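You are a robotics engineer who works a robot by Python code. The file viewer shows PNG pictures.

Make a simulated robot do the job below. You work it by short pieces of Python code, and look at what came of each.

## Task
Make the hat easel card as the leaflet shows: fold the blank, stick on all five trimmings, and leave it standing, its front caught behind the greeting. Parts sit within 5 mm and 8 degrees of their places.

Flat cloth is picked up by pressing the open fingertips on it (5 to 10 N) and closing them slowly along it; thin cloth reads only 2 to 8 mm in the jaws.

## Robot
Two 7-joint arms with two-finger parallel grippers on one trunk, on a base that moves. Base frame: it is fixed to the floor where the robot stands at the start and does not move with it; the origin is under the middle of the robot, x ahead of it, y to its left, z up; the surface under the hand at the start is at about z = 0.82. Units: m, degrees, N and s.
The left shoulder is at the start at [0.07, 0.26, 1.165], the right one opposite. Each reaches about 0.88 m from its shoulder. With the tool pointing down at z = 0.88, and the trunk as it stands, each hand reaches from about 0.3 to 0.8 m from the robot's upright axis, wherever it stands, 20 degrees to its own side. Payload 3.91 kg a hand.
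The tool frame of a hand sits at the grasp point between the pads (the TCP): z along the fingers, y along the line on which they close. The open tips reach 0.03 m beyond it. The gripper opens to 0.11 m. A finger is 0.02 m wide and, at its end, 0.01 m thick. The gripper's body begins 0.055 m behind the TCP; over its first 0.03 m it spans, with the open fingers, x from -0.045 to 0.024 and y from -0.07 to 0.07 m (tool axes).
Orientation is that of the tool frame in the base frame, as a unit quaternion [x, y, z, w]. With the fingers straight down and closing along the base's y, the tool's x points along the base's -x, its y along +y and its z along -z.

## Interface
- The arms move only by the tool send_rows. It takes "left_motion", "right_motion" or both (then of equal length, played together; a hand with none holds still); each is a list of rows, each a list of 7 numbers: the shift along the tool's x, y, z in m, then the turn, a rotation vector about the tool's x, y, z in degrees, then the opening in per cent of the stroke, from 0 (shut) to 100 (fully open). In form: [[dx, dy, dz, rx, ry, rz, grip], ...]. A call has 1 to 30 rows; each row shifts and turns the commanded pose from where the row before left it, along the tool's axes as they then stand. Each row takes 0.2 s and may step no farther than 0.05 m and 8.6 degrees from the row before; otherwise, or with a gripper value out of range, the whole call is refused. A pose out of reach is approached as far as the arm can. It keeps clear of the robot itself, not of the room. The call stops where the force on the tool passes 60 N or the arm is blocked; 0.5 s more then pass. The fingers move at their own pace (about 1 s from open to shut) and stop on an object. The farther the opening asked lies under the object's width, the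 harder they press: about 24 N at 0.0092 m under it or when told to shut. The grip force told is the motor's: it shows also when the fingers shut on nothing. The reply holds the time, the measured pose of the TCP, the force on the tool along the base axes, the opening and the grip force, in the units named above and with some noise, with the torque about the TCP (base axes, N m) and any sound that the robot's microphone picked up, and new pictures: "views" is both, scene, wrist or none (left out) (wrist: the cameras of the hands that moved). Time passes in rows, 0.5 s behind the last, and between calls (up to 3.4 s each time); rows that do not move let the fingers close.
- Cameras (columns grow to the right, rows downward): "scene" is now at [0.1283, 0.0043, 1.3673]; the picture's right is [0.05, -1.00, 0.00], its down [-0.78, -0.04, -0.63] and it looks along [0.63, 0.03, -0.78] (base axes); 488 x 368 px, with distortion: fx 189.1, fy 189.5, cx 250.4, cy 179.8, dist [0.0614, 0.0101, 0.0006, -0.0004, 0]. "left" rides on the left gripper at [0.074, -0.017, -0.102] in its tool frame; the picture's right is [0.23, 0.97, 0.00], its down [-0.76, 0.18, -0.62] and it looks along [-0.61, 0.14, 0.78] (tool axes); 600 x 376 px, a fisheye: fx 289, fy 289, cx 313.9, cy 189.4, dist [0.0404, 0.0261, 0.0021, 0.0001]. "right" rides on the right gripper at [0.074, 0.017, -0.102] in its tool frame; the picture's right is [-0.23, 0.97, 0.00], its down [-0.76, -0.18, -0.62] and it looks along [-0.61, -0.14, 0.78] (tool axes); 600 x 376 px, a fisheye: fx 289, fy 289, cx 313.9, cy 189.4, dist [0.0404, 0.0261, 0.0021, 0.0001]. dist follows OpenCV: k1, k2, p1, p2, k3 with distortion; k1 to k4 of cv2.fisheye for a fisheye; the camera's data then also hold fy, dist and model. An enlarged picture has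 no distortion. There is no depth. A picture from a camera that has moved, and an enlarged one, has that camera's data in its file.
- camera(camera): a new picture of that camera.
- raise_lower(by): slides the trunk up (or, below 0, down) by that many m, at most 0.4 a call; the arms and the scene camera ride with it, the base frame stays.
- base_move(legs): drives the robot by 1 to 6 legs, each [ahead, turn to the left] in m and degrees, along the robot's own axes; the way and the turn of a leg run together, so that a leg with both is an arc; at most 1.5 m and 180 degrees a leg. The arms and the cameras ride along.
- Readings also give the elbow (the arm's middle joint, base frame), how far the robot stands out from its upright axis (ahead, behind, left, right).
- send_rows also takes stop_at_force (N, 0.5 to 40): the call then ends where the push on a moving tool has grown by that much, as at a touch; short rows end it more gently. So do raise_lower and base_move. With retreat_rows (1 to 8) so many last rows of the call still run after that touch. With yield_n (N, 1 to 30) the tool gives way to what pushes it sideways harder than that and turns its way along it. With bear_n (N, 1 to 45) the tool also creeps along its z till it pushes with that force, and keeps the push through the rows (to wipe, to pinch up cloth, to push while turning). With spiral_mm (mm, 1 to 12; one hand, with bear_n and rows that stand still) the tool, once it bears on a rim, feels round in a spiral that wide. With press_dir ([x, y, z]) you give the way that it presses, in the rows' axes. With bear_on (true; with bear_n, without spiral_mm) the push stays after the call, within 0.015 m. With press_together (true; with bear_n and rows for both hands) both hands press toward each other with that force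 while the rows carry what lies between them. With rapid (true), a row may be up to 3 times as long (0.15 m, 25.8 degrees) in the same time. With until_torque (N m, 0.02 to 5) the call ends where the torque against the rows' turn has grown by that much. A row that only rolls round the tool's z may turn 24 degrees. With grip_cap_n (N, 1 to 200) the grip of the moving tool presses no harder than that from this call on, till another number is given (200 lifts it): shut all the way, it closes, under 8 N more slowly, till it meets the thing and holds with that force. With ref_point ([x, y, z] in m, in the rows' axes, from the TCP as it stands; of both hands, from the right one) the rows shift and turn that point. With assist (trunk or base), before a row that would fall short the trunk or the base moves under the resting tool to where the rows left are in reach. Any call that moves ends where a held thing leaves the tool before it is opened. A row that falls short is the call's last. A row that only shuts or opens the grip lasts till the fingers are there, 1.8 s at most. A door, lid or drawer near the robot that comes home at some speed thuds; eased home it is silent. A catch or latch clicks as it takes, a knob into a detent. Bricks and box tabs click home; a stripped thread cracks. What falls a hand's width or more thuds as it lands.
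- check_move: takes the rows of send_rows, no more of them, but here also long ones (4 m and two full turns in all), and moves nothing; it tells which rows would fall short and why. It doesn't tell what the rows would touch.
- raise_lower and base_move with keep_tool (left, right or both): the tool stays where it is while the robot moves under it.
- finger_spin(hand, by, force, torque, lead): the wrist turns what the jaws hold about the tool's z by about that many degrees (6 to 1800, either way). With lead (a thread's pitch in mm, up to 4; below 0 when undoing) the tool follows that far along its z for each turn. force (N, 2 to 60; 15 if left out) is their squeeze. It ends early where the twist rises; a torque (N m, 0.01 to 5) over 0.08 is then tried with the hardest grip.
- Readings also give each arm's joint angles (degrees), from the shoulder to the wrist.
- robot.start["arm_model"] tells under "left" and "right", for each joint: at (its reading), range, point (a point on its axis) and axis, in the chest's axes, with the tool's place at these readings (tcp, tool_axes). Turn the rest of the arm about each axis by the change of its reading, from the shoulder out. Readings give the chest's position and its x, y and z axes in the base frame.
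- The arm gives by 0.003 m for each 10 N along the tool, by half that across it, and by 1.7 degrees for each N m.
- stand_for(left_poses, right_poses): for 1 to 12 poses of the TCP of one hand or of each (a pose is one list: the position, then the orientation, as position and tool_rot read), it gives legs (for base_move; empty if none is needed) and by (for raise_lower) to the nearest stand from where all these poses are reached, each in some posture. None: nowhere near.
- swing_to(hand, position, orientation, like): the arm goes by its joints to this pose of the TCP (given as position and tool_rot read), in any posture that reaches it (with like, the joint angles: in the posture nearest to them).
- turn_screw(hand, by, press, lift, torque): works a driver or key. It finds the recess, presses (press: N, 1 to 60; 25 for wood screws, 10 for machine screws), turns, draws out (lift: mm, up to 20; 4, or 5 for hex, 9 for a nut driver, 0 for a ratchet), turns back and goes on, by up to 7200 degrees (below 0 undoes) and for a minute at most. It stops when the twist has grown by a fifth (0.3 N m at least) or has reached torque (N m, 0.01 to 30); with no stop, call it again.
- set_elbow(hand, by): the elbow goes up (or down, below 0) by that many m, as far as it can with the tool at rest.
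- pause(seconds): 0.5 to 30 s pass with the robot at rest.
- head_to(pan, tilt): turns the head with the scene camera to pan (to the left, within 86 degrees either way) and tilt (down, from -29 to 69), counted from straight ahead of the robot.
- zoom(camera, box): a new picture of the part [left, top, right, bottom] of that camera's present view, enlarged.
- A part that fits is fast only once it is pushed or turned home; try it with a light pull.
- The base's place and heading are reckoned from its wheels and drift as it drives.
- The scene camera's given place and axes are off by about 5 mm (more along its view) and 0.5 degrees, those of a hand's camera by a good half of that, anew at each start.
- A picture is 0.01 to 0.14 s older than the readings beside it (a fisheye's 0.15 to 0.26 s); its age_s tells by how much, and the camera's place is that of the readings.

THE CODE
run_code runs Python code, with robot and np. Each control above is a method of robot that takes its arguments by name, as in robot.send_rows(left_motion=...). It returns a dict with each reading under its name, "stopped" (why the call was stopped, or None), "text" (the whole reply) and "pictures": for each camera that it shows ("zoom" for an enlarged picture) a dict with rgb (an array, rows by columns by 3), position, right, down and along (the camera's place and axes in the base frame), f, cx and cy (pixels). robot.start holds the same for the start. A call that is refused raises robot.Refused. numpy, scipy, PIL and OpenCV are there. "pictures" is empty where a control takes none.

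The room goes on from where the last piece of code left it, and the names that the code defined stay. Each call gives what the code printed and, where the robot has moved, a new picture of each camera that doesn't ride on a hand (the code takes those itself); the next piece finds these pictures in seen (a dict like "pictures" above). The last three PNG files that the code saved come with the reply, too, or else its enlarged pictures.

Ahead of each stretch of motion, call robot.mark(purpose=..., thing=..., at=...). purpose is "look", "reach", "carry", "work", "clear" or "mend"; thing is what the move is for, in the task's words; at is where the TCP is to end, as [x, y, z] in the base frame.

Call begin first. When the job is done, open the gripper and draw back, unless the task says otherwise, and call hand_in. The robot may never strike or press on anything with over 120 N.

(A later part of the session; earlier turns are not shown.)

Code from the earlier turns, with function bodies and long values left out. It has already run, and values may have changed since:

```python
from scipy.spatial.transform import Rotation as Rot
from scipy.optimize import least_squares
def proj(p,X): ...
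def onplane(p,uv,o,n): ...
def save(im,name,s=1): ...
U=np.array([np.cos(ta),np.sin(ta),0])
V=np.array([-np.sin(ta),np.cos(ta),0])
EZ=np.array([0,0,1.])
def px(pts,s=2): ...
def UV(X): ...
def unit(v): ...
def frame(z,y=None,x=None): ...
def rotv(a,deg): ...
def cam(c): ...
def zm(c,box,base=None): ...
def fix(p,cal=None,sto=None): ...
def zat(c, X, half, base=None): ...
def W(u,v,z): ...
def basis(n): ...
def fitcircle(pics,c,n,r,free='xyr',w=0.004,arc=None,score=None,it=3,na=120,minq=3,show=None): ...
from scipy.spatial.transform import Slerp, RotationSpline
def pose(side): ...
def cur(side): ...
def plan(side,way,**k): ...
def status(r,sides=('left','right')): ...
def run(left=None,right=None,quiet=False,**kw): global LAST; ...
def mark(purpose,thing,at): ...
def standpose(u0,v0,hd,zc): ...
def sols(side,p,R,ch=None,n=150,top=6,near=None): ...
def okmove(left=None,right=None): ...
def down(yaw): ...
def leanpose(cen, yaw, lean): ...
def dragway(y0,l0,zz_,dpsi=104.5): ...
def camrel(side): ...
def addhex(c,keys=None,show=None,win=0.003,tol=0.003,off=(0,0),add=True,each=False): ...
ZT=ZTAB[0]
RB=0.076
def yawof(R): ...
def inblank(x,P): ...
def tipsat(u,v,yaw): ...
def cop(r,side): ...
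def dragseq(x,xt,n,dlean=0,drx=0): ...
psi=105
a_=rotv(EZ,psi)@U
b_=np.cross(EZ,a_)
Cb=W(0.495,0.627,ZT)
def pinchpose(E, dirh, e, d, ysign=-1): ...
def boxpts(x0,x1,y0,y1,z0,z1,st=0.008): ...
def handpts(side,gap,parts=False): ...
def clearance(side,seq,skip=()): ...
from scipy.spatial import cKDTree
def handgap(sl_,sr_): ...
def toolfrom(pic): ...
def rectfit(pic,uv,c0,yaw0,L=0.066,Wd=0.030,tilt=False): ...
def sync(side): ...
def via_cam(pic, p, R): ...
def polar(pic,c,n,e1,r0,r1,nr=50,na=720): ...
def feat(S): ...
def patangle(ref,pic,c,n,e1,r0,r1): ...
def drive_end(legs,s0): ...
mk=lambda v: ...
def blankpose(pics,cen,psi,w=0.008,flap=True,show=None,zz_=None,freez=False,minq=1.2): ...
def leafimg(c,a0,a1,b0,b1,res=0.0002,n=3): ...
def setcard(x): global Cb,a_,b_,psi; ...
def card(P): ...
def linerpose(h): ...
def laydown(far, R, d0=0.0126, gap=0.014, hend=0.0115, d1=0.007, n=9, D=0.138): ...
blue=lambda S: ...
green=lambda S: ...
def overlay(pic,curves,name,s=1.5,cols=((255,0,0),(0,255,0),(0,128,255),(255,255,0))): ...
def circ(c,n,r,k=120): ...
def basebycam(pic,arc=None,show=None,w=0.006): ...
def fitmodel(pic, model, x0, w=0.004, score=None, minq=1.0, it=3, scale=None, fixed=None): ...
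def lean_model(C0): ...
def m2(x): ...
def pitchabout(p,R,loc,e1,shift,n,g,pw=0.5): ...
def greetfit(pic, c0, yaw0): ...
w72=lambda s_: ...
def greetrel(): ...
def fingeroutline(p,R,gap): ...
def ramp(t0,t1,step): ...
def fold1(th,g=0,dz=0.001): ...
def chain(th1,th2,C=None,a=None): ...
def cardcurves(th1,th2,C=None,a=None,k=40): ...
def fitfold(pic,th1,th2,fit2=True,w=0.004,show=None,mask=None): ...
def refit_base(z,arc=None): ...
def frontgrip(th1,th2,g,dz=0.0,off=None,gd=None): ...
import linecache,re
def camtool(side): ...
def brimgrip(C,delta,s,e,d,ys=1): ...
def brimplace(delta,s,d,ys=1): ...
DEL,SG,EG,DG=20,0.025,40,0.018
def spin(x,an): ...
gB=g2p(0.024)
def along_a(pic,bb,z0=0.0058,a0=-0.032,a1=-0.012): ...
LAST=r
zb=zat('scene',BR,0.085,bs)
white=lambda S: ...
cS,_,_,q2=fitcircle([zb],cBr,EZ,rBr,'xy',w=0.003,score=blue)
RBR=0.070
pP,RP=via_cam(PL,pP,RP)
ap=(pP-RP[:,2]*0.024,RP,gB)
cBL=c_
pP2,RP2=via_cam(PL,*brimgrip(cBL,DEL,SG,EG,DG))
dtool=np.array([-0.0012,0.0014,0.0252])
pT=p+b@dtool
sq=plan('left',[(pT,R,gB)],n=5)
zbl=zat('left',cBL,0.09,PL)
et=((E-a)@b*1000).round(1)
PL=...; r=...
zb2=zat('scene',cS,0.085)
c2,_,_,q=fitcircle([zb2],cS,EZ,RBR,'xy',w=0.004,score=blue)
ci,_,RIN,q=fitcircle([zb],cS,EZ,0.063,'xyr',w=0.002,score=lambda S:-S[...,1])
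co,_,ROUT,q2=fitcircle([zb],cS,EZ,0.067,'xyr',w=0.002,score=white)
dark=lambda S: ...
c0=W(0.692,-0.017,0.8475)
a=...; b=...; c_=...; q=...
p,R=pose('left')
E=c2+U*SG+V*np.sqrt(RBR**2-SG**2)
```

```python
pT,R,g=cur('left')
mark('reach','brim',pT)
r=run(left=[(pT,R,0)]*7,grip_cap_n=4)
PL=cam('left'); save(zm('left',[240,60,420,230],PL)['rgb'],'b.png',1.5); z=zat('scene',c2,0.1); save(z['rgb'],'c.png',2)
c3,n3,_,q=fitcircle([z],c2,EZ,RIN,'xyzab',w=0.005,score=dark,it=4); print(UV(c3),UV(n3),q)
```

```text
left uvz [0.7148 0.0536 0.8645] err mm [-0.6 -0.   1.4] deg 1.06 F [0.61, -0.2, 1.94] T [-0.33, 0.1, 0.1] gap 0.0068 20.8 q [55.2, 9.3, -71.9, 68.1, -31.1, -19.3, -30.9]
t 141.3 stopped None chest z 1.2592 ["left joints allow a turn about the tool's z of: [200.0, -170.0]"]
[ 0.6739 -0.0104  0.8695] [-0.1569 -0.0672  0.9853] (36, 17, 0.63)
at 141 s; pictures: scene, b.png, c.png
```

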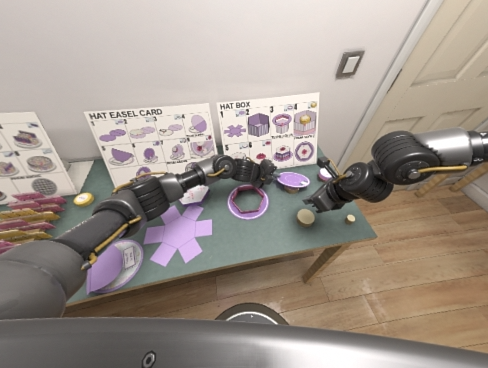

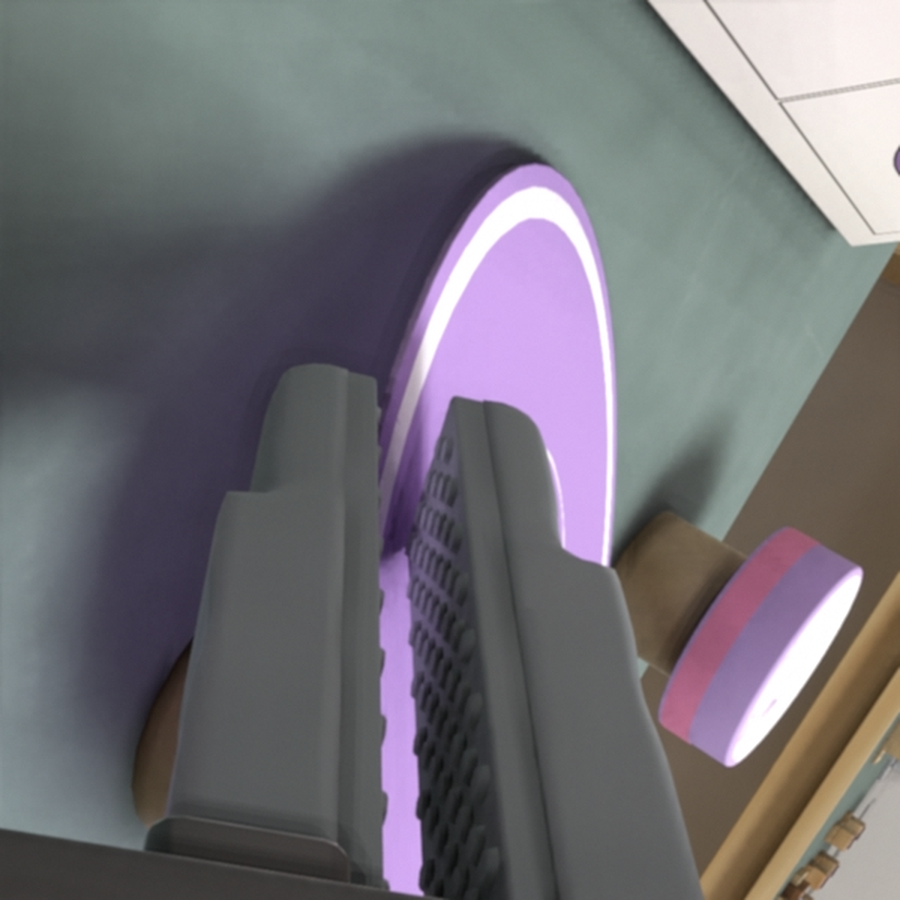

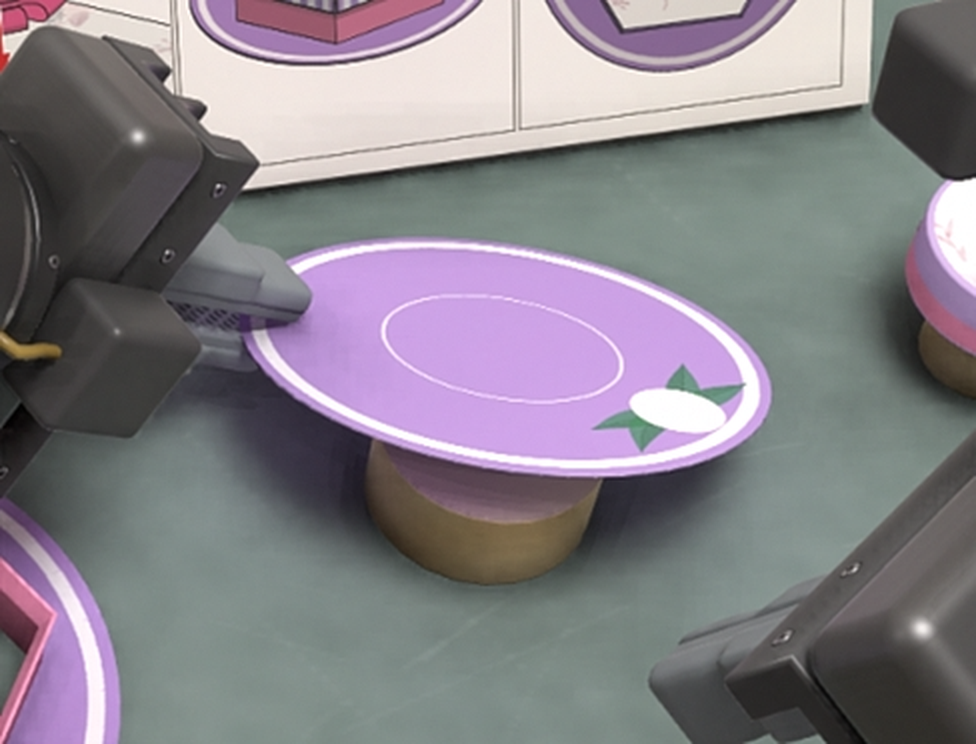

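```python
def discfit(pic,pts,c0,n0,r):
    f=fix(pic); e1,e2=basis(n0)
    def res(x):
        n=unit(n0+x[3]*e1+x[4]*e2); return np.linalg.norm(onplane(f,pts,x[:3],n)-x[:3],axis=1)-r
    s=least_squares(res,np.r_[c0,0,0],x_scale=[.001,.001,.001,.02,.02]); return s.x[:3],unit(n0+s.x[3]*e1+s.x[4]*e2),np.abs(s.fun).max()
pts=px([[400,237],[520,244],[640,279],[740,338],[772,398],[740,453],[630,477],[480,462],[350,421],[265,367],[243,335]],2)
c3,n3,e_=discfit(z,pts,c2+EZ*0.012,unit(EZ+U*0.4),RBR); print(UV(c3),UV(n3),e_)
c3,n3,_,q=fitcircle([z],c3,n3,RIN,'xyzab',w=0.002,score=dark,it=3,show='a.png'); print(UV(c3),UV(n3),q)
p,R=pose('left'); print('in tool',((c3-p)@R*1000).round(1),(n3@R).round(3),'pad normal',UV(R[:,1]))
```

```text
[ 0.6897 -0.0246  0.855 ] [ 0.3839 -0.1594  0.9095] 0.0011105540250118534
[ 0.6976 -0.0284  0.845 ] [ 0.3893 -0.1406  0.9103] (110, 104, 0.11)
in tool [-44.8  29.4  67.2] [ 0.314  0.875 -0.367] pad normal [ 0.2216 -0.5909  0.7757]
at 141 s; pictures: a.png
```

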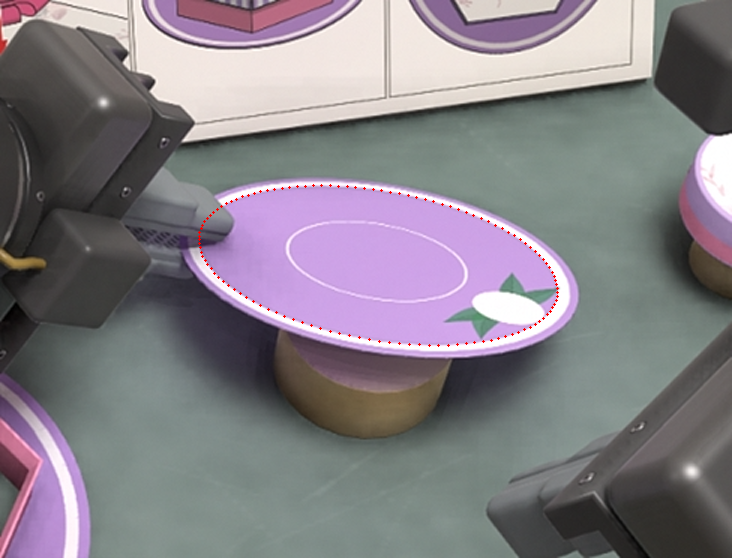

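```python
pT,R,g=cur('left'); dirh=unit(R[:,2]*[1,1,0]); loc=np.array([0,0,0.023]); G0=pT+R@loc; ax=unit(np.cross(R[:,2],-EZ)); Lp=0.072
arc=[]
for t_ in [2,5,9,13,17,21,25,29,32]:
    S=rotv(ax,-12*(t_/32)**2)@R; G=G0+EZ*Lp*np.sin(np.radians(t_))+dirh*Lp*(1-np.cos(np.radians(t_))); arc.append((G-S@loc,S,0))
arc+=[(arc[-1][0]+EZ*h,arc[-1][1],0) for h in (0.008,0.018,0.024)]
print(np.degrees(np.arcsin(-arc[-1][1][2,2])),okmove(left=arc)[0],clearance('left',arc,['brim']))
mark('carry','brim',arc[-1][0])
r=run(left=arc)
PL=cam('left'); save(PL['rgb'],'b.png',2); p,R=pose('left'); cg0=p+R@np.array([-0.046,0,0.071]); z=zat('scene',cg0,0.1); save(z['rgb'],'c.png',2)
```

```text
27.996732558948057 True {'table': (20, 0), 'leaflet': (26, 0), 'ring': (15, 0)}
left uvz [0.7158 0.0469 0.9203] err mm [-2.1  1.5 -0.9] deg 0.35 F [-0.3, -0.5, 0.1] T [0.04, 0.02, -0.02] gap 0.0001 24.3 q [53.7, 12.5, -68.9, 75.9, -24.1, -17.5, -33.1]
t 144.1 stopped None chest z 1.2592 ["left joints allow a turn about the tool's z of: [190.0, -180.0]"]
at 144 s; pictures: scene, b.png, c.png
```

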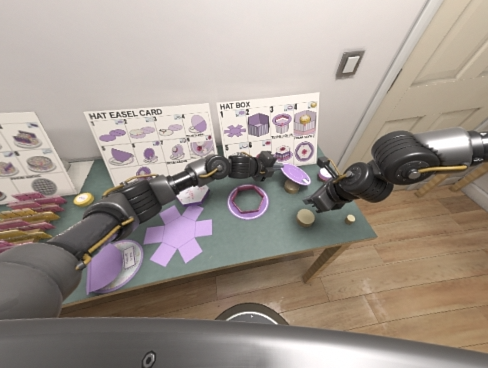

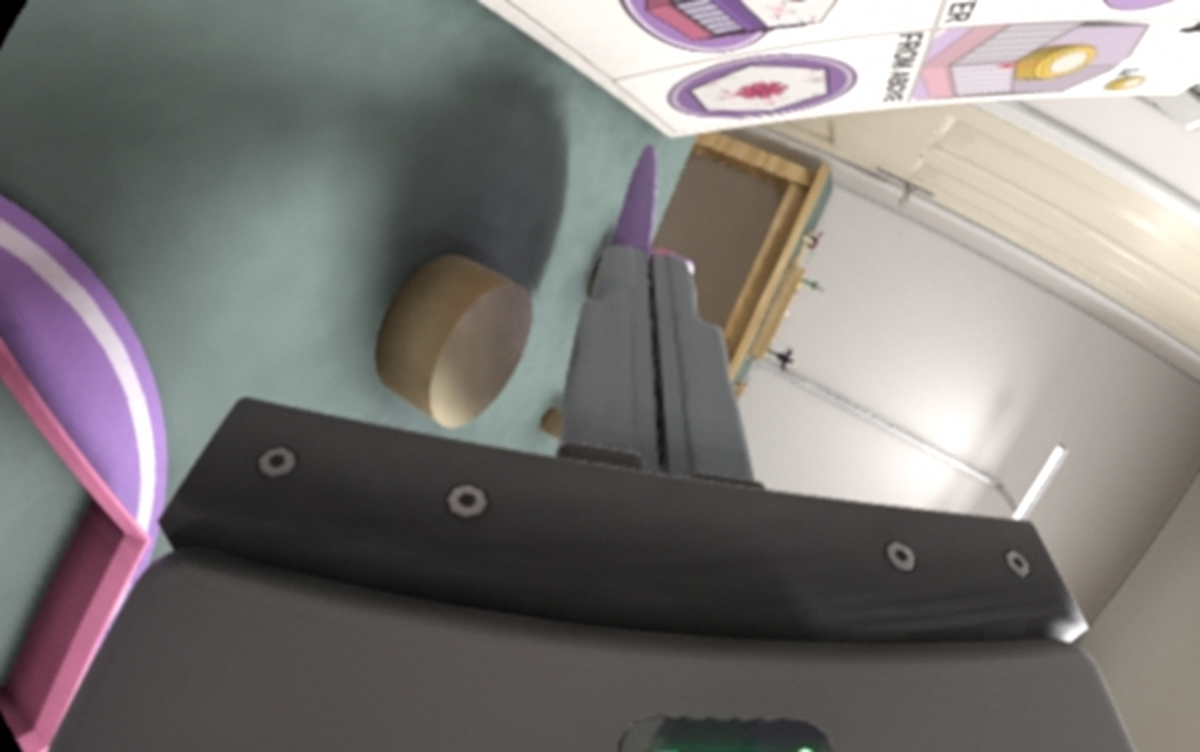

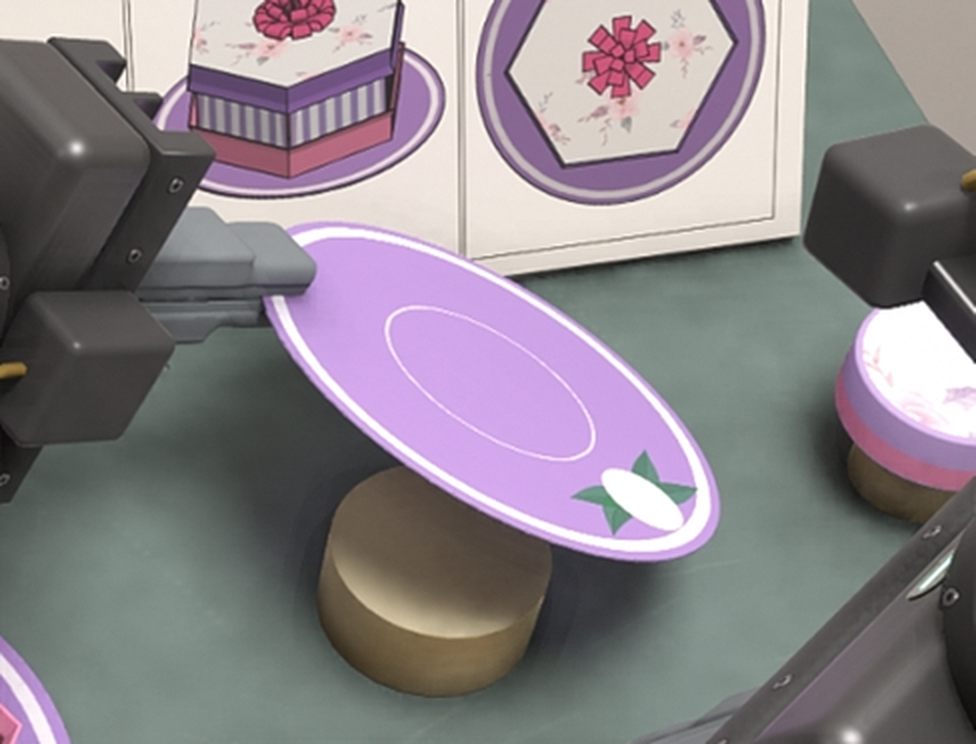

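```python
pts=px([[335,222],[430,241],[540,300],[640,378],[705,460],[719,510],[695,553],[650,562],[560,546],[440,484],[330,393],[275,326]],2)
f=fix(z); s=least_squares(lambda x:np.linalg.norm(onplane(f,pts,x,R[:,1])-x,axis=1)-RBR,cg0,x_scale=0.001); c3=s.x
for fr in ('xyz','xyzab'):
    c4,n4,_,q=fitcircle([z],c3,R[:,1],RIN*0.993,fr,w=0.003,score=dark,it=4); print(fr,((c4-p)@R*1000).round(1),(n4@R).round(3),q)
# put the centre on the pads' mid-plane along the line of sight
c5=onplane(f,proj(f,c4),p+R[:,1]*0.0005,R[:,1]); print('on pad plane',((c5-p)@R*1000).round(1))
sp=onplane(f,px([641,499],2),c4,n4); cs_,_,rs_,q=fitcircle([z],sp,n4,0.012,'xyr',w=0.003,score=white); d=(cs_-c4)@R; print((d*1000).round(1),np.linalg.norm(d),q)
ang=np.degrees(np.arctan2(d[2],-d[0])); print('spot angle from -x toward +z',ang,'=> delta',ang-38)
```

```text
xyz [-48.    0.8  74.2] [-0.  1.  0.] (111, 106, 0.14)
xyzab [-47.8   0.7  74.5] [ 0.002  1.    -0.001] (111, 106, 0.14)
on pad plane [-47.6   0.5  74.8]
[-48.5   0.1  14. ] 0.05046102999210798 (120, 115, 0.13)
spot angle from -x toward +z 16.159612706402896 => delta -21.840387293597104
at 144 s; pictures: none, as the robot has not moved
```

```python
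BT=np.array([-0.0477,0.0,0.0746]); BSPOT=16.2; SPOT=39.0
def brimplace(th1=125.3,th2=102.4,lift=0.0,ds=0.0,db=0.0,dd=0.0):
    H,d1,Rg,d2=chain(th1,th2); nF=np.cross(b_,d2); de=np.radians(SPOT-BSPOT+dd)
    R=frame(-b_*np.cos(de)-d2*np.sin(de),y=nF); return (Rg+nF*(0.001+lift)-d2*ds+b_*db-R@BT,R,0)
AX=np.r_[LAST['robot x, y, heading'][:2],0]; BACK=21.5-LAST['robot x, y, heading'][2]
pp=brimplace(lift=0.03); preP=(pp[0]+EZ*0.085,pp[1],0); tgt=spin(preP,-BACK); print(UV(pp[0]),UV(tgt[0]),BACK)
p,R,g=cur('left')
mid=(p*0.7+tgt[0]*0.3+EZ*0.035,Slerp([0,1],Rot.from_matrix([R,tgt[1]]))(0.3).as_matrix(),0)
sq=plan('left',[mid,tgt],vmax=0.04,wmax=8); print(len(sq),okmove(left=sq))
def brimpts(x): return circ(x[0]+x[1]@BT,x[1][:,1],RBR)
def brimclear(seq,sr):
    hp=cKDTree(sr[0]+handpts('right',0)@sr[1].T)
    return 'z',round(min(brimpts(x)[:,2].min() for x in seq)-ZT,3),'right hand',round(min(hp.query(brimpts(x))[0].min() for x in seq),3)
print(clearance('left',sq,['brim']),handgap(sq,[cur('right')]),brimclear(sq,cur('right')),brimclear(sq[-1:],cur('right')))
print(clearance('left',[spin(sq[-1],t_) for t_ in np.linspace(0,BACK,15)],['brim']))
sols('left',*sq[-1][:2],near=np.array(LAST['left_joint angles']),top=2); sols('left',*brimplace()[:2],ch=standpose(0.11,0.275,35.9,1.26),top=2); print(clearance('left',[brimplace()],['card']))
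```

```text
[0.4087 0.6166 0.9099] [0.5613 0.2632 0.9949] 50.1
11 (True, 'every row is in reach')
{} 98 ('z', np.float64(0.048), 'right hand', np.float64(0.071)) ('z', np.float64(0.114), 'right hand', np.float64(0.161))
{}
   [  -7.   10.  -51.  120.   45.    4. -148.] margin 24.0 elbow [ 0.04  0.3  -0.38]
   [ -18.   -3.  -30.  120.   18.    6. -152.] margin 20.0 elbow [-0.02  0.23 -0.37]
   [  -6.   13.  -51.   99.   49.   17. -130.] margin 35.0 elbow [ 0.05  0.32 -0.37]
   [ -16.    3.  -30.  101.   23.   22. -139.] margin 26.0 elbow [-0.01  0.26 -0.37]
{'table': (26, 0)}
at 144 s; pictures: scene
```

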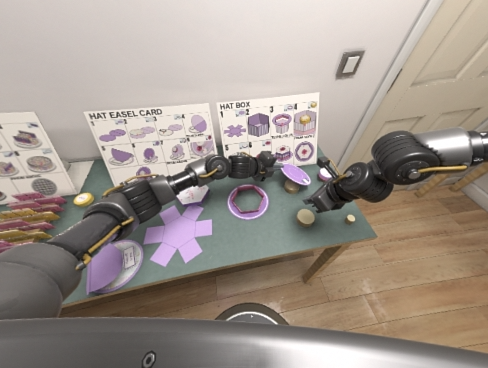

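```python
sq=plan('left',[mid,tgt],vmax=0.035,wmax=7.5)
mark('carry','brim',preP[0])
r=run(left=sq)
if not r['stopped']:
    r=robot.base_move(legs=[[0,float(BACK)]]); LAST=r; sync('left'); sync('right'); status(r); print(r['robot x, y, heading'])
bs=cam('scene'); z=zat('scene',Cb+EZ*0.07,0.15,bs); save(z['rgb'],'a.png',2); PR=cam('right'); save(PR['rgb'],'b.png',2); PL=cam('left'); save(PL['rgb'],'c.png',2)
```

```text
left uvz [0.5616 0.2625 0.995 ] err mm [ 0.1 -0.7  0.1] deg 0.35 F [-0.4, -0.3, 0.5] T [0.0, -0.01, 0.02] gap 0.0001 23.1 q [7.3, 17.0, -73.1, 118.1, 69.2, 0.6, -144.3]
t 146.9 stopped None chest z 1.2596 ["left joints allow a turn about the tool's z of: [30.0, -320.0]"]
left uvz [0.4094 0.6148 0.9944] err mm [0. 0. 0.] deg 0.0 F [0.2, 0.1, -0.4] T [-0.01, -0.01, -0.03] gap 0.0001 23.7 q [7.3, 16.8, -73.1, 118.0, 69.2, 0.7, -144.2]
right uvz [0.5856 0.4134 0.9687] err mm [0. 0. 0.] deg 0.0 F [0.5, -0.1, 0.5] T [-0.04, 0.02, 0.04] gap 0.0 10.1 q [99.6, 39.9, -119.0, 128.6, -42.7, -24.5, -58.9]
t 149.8 stopped None chest z 1.2596 []
[0.1722, 0.2385, 21.5]
at 150 s; pictures: scene, a.png, b.png, c.png
```

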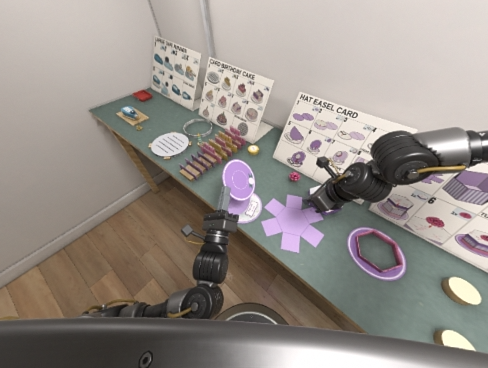

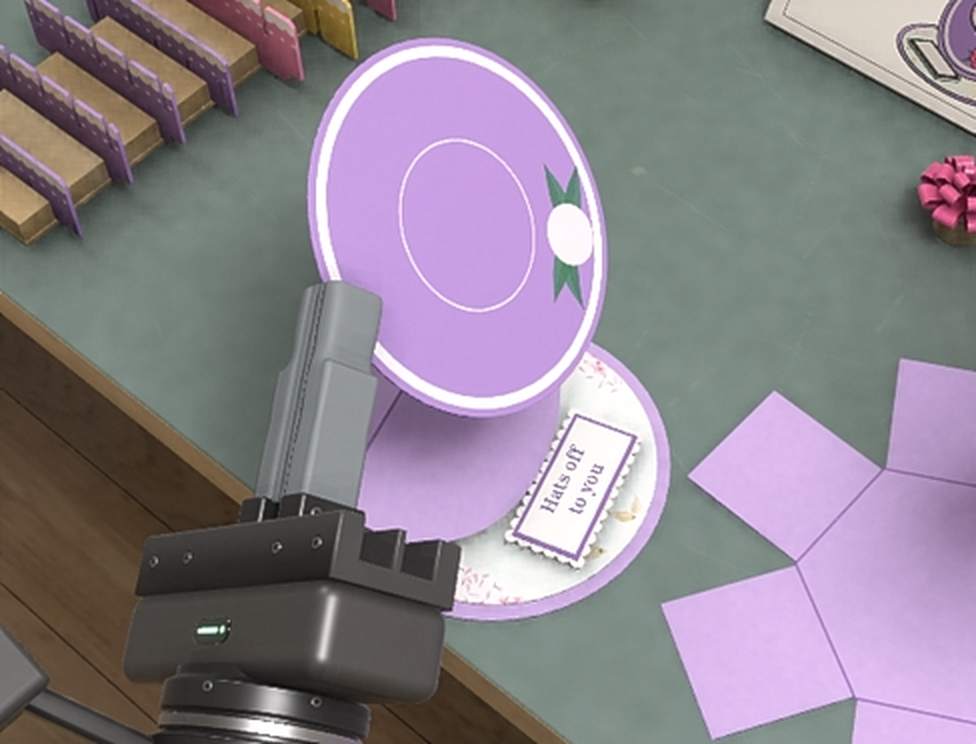

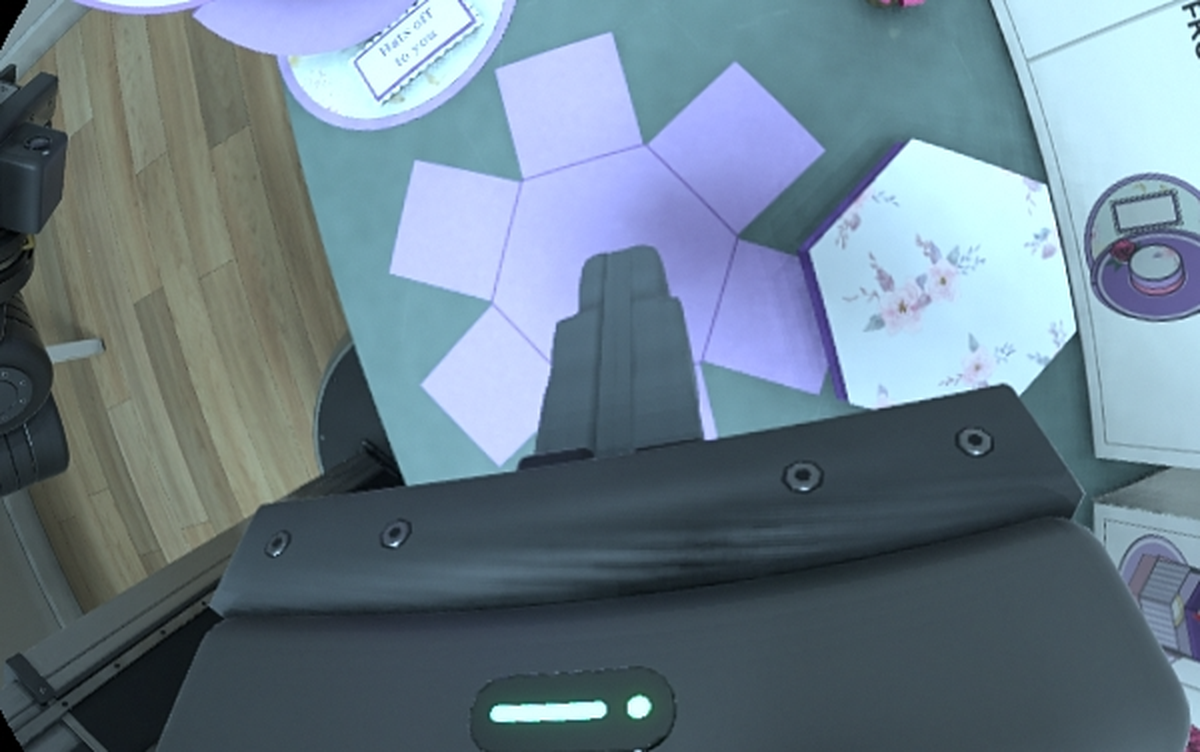

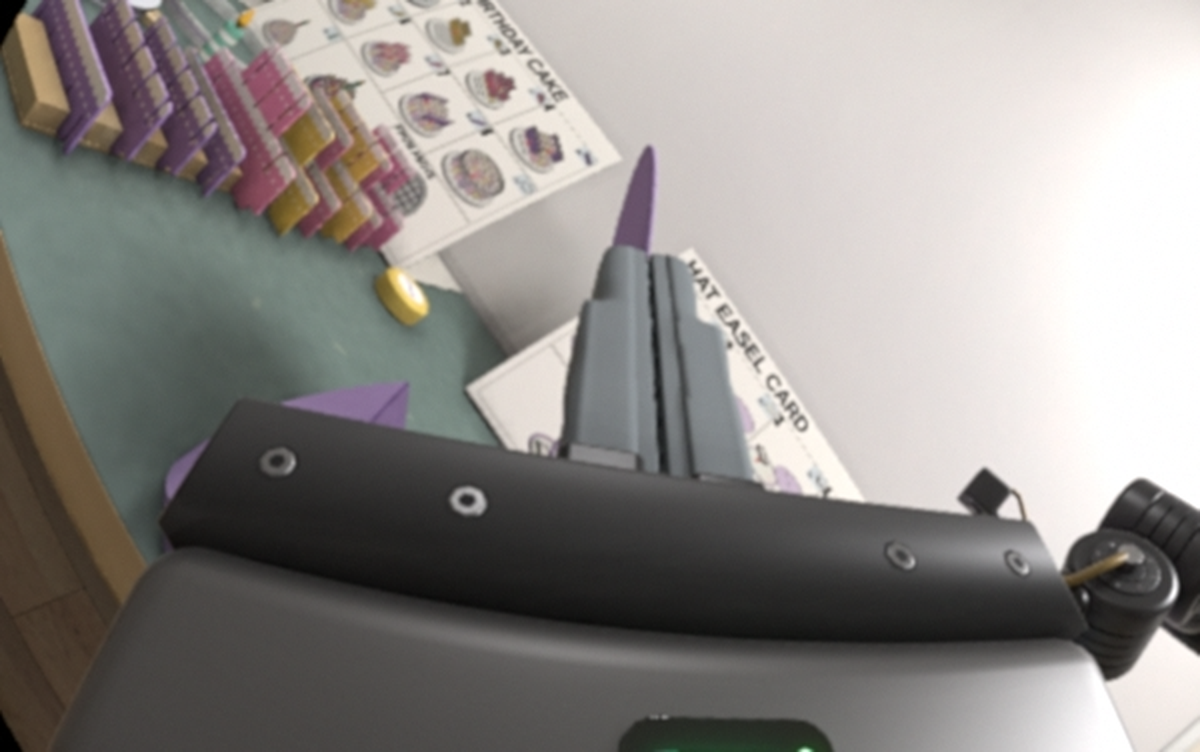

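```python
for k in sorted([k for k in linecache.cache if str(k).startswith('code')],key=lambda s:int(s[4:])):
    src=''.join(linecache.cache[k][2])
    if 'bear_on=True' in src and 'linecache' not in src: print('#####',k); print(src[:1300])
zc=zat('scene',Cb,0.1); refit_base(zc,arc=lambda N,i:(N@a_<-0.15)); print(UV(Cb),psi)
def brimfit(pic,c,n,fr='xyz',w=0.004,arc=None):
    c,n,_,q=fitcircle([pic],c,n,0.0628,fr,w=w,score=dark,it=4,arc=arc); return c,n,q
def spotang(pic,c,n,down,b):
    sp=c+0.0506*(np.cos(np.radians(39))*down-np.sin(np.radians(39))*b); cs_,_,_,q=fitcircle([pic],sp,n,0.012,'xy',w=0.005,score=white); d=cs_-c
    return round(float(np.degrees(np.arctan2(-d@b,d@down))),1),round(float(np.linalg.norm(d)*1000),1),q
p,R=pose('left'); zb3=zat('scene',p+R@BT,0.085); c4,n4,q=brimfit(zb3,p+R@BT,R[:,1],'xyzab',w=0.006); print(((c4-p)@R*1000).round(1),(n4@R).round(3),q,card(c4))
H,d1,Rg,d2=chain(125.3,102.4); nF=np.cross(b_,d2); print(spotang(zb3,c4,n4,d2,b_),'tilt',np.degrees([n4@d2,n4@b_]))
```

```text
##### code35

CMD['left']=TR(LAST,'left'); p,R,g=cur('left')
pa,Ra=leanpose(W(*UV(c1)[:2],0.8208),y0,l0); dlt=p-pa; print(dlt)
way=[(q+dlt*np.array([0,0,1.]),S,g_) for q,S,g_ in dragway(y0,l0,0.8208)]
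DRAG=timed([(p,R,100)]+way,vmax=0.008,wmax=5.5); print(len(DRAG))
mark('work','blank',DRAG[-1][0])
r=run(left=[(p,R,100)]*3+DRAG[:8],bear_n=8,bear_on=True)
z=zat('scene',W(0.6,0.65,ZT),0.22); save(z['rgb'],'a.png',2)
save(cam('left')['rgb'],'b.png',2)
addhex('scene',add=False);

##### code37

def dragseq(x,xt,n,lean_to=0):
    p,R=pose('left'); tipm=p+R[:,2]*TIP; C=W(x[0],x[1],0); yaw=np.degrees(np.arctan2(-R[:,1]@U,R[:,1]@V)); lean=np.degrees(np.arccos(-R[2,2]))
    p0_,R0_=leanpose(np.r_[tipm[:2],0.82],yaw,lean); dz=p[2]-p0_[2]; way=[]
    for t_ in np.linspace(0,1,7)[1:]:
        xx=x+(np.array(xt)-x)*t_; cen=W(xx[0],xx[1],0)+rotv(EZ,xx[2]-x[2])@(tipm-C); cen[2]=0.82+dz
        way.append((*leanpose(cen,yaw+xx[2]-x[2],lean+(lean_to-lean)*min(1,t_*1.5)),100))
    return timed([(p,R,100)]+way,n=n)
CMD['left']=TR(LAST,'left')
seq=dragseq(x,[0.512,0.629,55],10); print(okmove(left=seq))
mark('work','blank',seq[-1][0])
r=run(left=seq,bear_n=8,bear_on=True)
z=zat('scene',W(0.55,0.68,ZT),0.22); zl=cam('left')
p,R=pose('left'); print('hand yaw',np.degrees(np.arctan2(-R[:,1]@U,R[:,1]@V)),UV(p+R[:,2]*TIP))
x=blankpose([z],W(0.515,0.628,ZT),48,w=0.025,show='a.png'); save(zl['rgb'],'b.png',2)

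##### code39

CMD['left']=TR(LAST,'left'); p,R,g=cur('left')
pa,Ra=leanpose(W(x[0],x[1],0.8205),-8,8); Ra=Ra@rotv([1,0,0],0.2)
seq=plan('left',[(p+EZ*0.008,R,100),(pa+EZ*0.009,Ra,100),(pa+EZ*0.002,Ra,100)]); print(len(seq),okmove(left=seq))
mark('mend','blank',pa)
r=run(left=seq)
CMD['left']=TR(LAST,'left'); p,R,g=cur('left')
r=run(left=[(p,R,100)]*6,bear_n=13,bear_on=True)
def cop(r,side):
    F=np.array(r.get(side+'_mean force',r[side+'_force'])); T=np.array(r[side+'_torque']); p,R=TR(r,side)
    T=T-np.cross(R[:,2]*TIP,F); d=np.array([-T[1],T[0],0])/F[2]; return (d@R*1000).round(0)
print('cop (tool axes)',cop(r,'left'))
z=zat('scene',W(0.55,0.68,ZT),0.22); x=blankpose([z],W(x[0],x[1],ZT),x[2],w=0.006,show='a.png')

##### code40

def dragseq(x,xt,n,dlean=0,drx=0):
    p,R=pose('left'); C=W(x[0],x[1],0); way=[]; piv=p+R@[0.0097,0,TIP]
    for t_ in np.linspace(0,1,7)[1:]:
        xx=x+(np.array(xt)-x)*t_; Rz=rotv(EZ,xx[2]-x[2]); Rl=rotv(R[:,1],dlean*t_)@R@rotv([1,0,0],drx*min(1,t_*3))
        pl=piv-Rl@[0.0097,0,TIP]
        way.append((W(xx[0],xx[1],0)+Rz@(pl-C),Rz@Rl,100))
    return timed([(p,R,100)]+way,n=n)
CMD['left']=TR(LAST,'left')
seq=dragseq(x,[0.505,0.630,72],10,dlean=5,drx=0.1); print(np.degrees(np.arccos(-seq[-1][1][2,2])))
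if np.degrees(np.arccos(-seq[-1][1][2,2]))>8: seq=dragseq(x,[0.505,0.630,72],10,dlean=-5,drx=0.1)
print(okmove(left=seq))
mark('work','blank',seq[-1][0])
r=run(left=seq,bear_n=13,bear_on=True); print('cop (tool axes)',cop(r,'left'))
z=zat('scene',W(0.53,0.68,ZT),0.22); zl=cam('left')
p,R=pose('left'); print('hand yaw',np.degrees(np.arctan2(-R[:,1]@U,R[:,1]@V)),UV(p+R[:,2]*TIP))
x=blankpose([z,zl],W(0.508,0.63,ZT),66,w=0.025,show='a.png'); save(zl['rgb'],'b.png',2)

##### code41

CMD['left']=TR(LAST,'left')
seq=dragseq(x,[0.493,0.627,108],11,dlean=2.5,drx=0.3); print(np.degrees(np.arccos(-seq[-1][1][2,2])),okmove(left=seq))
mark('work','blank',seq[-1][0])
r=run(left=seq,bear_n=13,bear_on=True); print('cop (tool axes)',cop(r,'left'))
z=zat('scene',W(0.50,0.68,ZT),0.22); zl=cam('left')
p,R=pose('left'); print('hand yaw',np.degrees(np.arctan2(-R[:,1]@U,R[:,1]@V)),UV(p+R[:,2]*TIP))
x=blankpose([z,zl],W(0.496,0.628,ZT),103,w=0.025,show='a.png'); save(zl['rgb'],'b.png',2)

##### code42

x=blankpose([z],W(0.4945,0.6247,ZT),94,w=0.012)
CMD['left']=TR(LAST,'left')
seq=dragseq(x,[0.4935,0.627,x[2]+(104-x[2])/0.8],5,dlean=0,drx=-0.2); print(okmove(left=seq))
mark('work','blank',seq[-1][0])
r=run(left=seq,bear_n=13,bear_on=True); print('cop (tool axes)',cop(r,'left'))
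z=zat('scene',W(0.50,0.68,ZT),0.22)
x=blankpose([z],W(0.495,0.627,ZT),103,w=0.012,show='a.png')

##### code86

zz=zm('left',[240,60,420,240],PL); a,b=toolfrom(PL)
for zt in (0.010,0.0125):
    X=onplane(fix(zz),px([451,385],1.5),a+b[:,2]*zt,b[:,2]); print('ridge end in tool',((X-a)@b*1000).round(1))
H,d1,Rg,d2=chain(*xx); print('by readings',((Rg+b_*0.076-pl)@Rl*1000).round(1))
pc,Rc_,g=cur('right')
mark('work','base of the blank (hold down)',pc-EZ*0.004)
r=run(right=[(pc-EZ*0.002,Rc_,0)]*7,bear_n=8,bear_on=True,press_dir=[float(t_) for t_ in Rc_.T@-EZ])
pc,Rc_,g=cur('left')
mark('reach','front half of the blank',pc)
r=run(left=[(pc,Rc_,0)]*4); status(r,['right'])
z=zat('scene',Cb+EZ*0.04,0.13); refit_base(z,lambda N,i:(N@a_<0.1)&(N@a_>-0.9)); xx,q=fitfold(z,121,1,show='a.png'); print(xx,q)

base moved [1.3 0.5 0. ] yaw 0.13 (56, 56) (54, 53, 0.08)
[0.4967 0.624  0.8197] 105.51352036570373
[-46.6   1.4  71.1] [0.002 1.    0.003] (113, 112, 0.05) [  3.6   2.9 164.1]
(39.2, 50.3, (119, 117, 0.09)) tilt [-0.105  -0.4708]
at 150 s; pictures: 665_zoom.png, 667_zoom.png, 669_zoom.png
```

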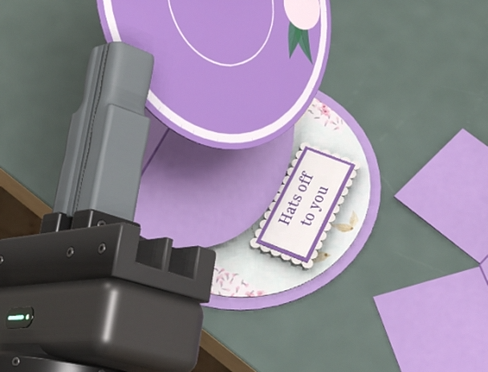

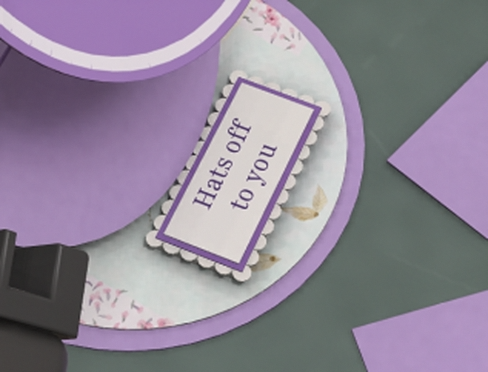

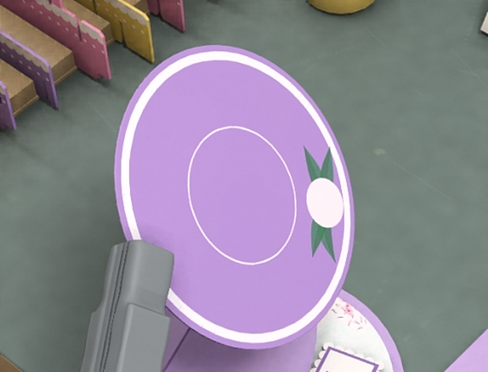

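```python
BT=np.array([-0.0471,0.0008,0.0725])
Rh=frame(a_-EZ,x=EZ); pH=Cb-a_*0.0815+EZ*0.0335
sr=plan('right',[(pH+EZ*0.04-a_*0.01,Rh,0),(pH,Rh,0)],n=9)
pA=brimplace(lift=0.014); sq=plan('left',[(pA[0]+EZ*0.03+nF*0.006,pA[1],0),pA],n=9)
print(okmove(left=sq,right=sr),handgap(sq,sr),clearance('left',sq,['card']),clearance('right',sr,['card']),brimclear(sq,sr[-1]))
mark('carry','brim',brimplace()[0])
r=run(left=sq,right=sr)
bs=cam('scene'); z=zat('scene',Cb+EZ*0.04,0.1,bs); save(z['rgb'],'a.png',2); PR=cam('right'); save(PR['rgb'],'b.png',2); PL=cam('left'); save(zm('left',[200,0,440,240],PL)['rgb'],'c.png',1.5)
```

```text
(True, 'every row is in reach') 87 {'table': (25, 8)} {'table': (6, 8)} ('z', np.float64(0.018), 'right hand', np.float64(0.024))
left uvz [0.4067 0.6301 0.901 ] err mm [-0.  -0.2  2.2] deg 0.28 F [-0.7, 0.3, 0.0] T [0.0, 0.03, -0.01] gap 0.0001 24.1 q [4.8, 16.9, -70.9, 98.2, 68.3, 9.9, -125.4]
right uvz [0.5172 0.5462 0.8507] err mm [-1.1  1.  -2.5] deg 0.11 F [-0.6, 0.3, 0.1] T [-0.02, -0.03, 0.01] gap 0.0 10.9 q [73.7, 27.2, -114.8, 103.8, -13.5, -18.4, -102.4]
t 151.9 stopped None chest z 1.259 ["left joints allow a turn about the tool's z of: [50.0, -320.0]", "right joints allow a turn about the tool's z of: [300.0, -80.0]"]
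at 152 s; pictures: scene, a.png, b.png, c.png
```

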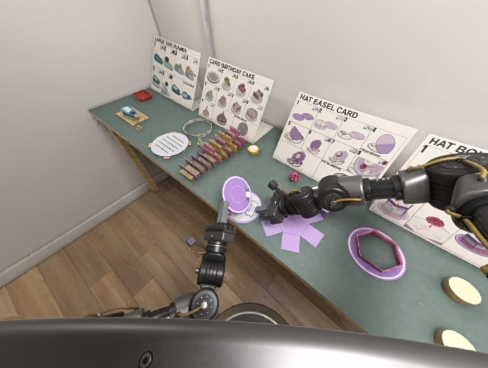

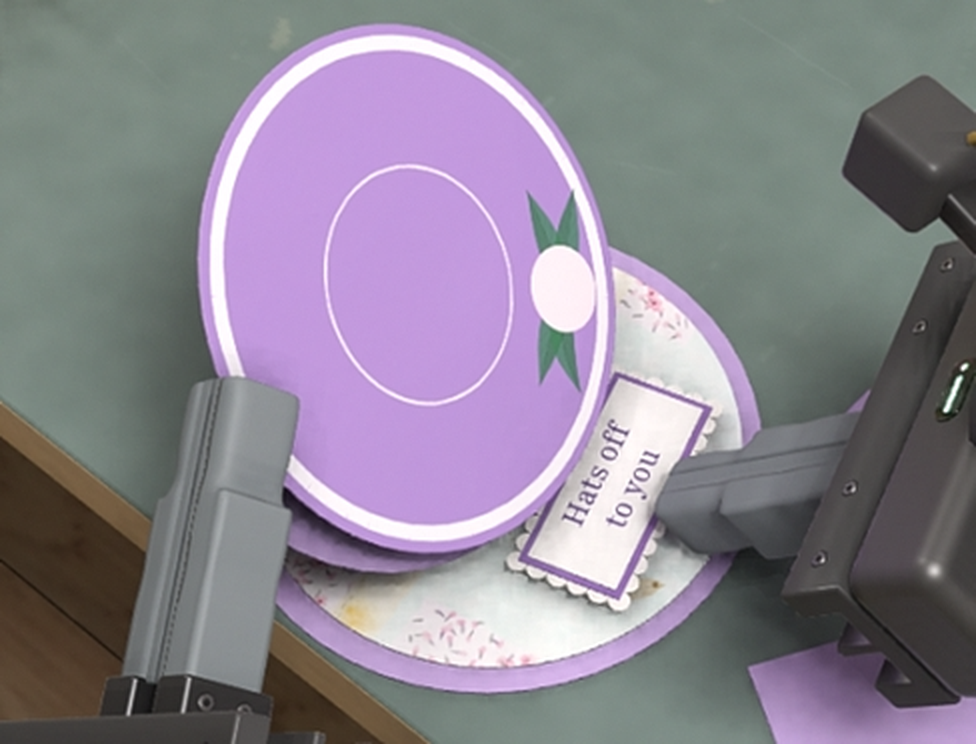

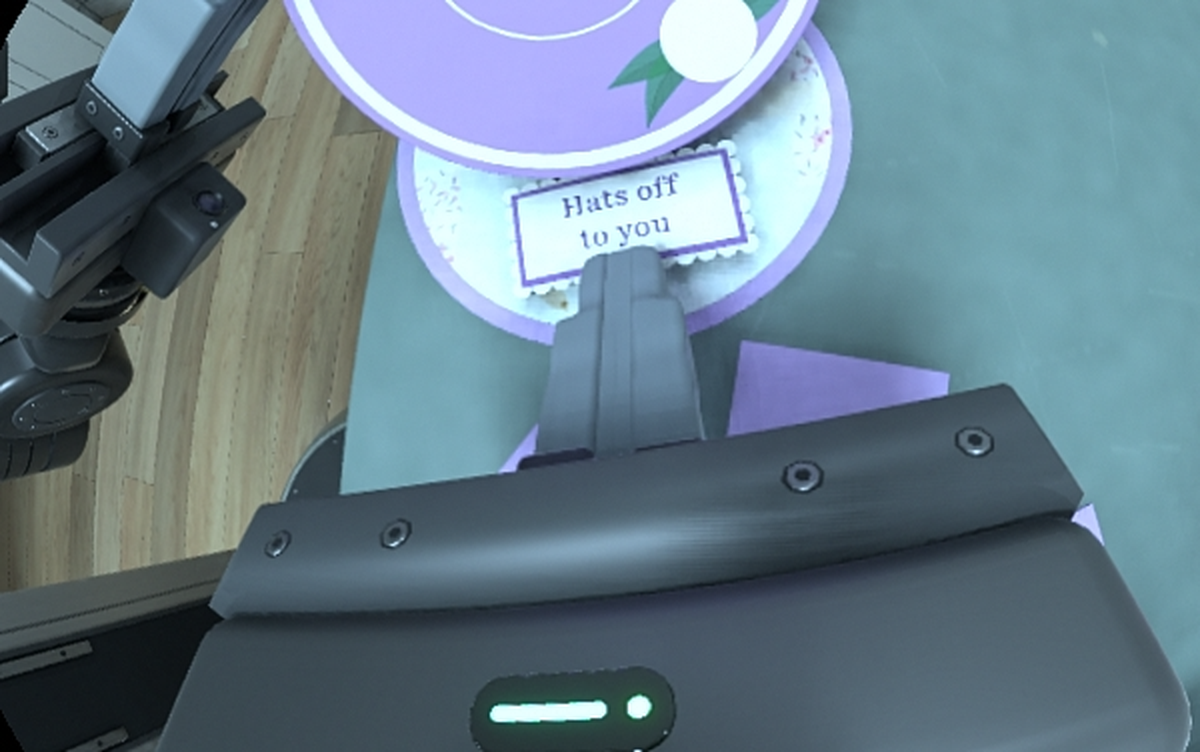

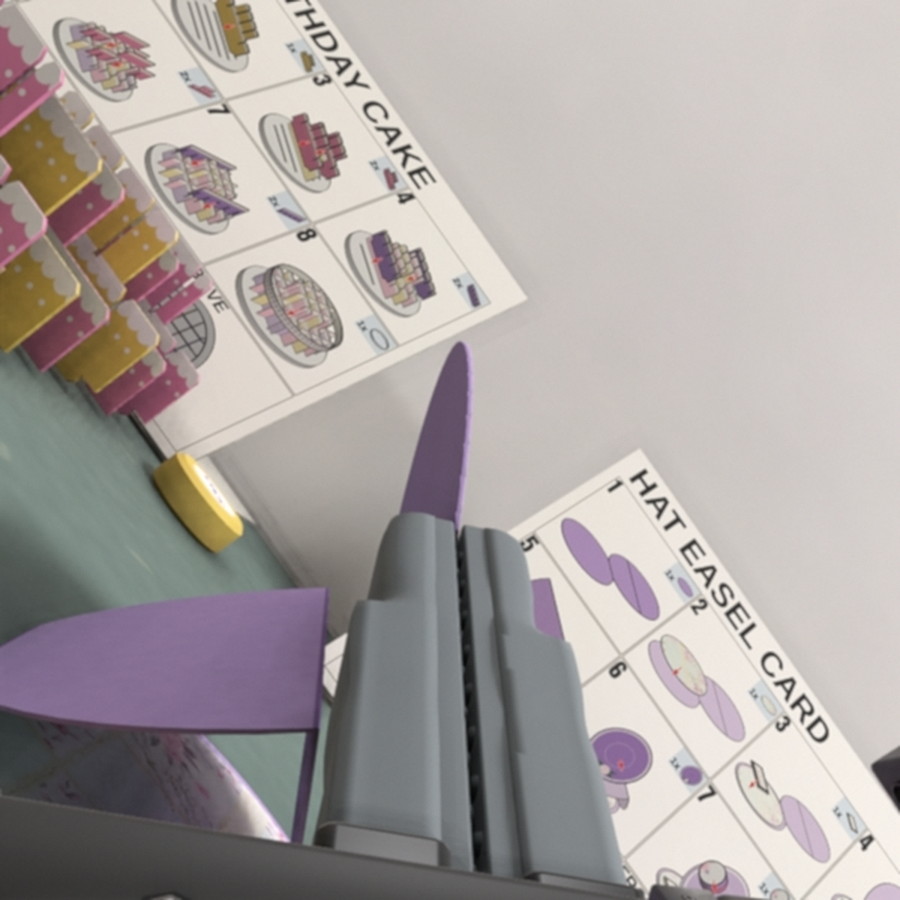

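```python
pc,Rc_,g=cur('right')
mark('work','base of the card (hold down)',pc-EZ*0.003)
r=run(right=[(pc-EZ*0.001,Rc_,0)]*6,bear_n=8,bear_on=True,press_dir=[float(t_) for t_ in Rc_.T@-EZ])
def relmeasure(show=True):
    H,d1,Rg,d2=chain(125.3,102.4); nF=np.cross(b_,d2); p,R=pose('left'); out={}
    for cn in ('scene','right'):
        bs=cam(cn); z=zat(cn,Cb+EZ*0.03,0.11,bs)
        cB,_,_,qb=fitcircle([z],Cb,EZ,RB,'xyz',w=0.004,score=blue,minq=1.2,arc=lambda N,i:(N@a_<0.1)&(N@a_>-0.93))
        c,n,q=brimfit(z,p+R@BT+cB-Cb,R[:,1],'xyz',w=0.005); c2_,n2_,q2=brimfit(z,c,n,'xyzab',w=0.002)
        d=c-(cB-Cb)-Rg; out[cn]=np.array([-d@d2,d@b_,d@nF])
        print(cn,'base',card(cB),qb,'brim up,b,n',(out[cn]*1000).round(1),q,'tilt',np.degrees([n2_@d2,n2_@b_]).round(1),'spot',spotang(z,c,n,d2,b_))
        if show: overlay(z,[circ(cB,EZ,RB),circ(c,n,RBR)],cn+'.png',1.5)
    return out
m=relmeasure()
PL=cam('left'); a,b=toolfrom(PL); zz=zm('left',[200,0,440,240],PL)
H,d1,Rg,d2=chain(122.9,100.8); print('ridge ends model px',((proj(fix(zz),np.array([Rg+b_*RB,Rg-b_*RB]))+.5)*1.5).round(0)); save(zz['rgb'],'c.png',1.5)
```

```text
right uvz [0.5175 0.5453 0.85  ] err mm [-1.   0.1 -2.2] deg 0.42 F [0.06, -1.02, 7.94] T [0.1, 0.0, -0.01] gap 0.0 10.4 q [73.1, 27.3, -114.8, 103.4, -12.8, -18.1, -103.1]
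t 153.3 stopped None chest z 1.2589 ["right joints allow a turn about the tool's z of: [300.0, -80.0]"]
scene base [ 0.7 -0.9 -2.1] (48, 46, 0.08) brim up,b,n [ 0.2  2.  19. ] (113, 112, 0.12) tilt [-0.2  0. ] spot (39.0, 50.6, (120, 111, 0.1))
right base [2.8 1.  1.4] (49, 49, 0.05) brim up,b,n [-1.5  0.4 17. ] (68, 64, 0.05) tilt [-0.  -0.7] spot (39.0, 50.5, (120, 120, 0.07))
ridge ends model px [[312. 747.]
 [326. 595.]]
at 155 s; pictures: scene, scene.png, right.png, c.png
```

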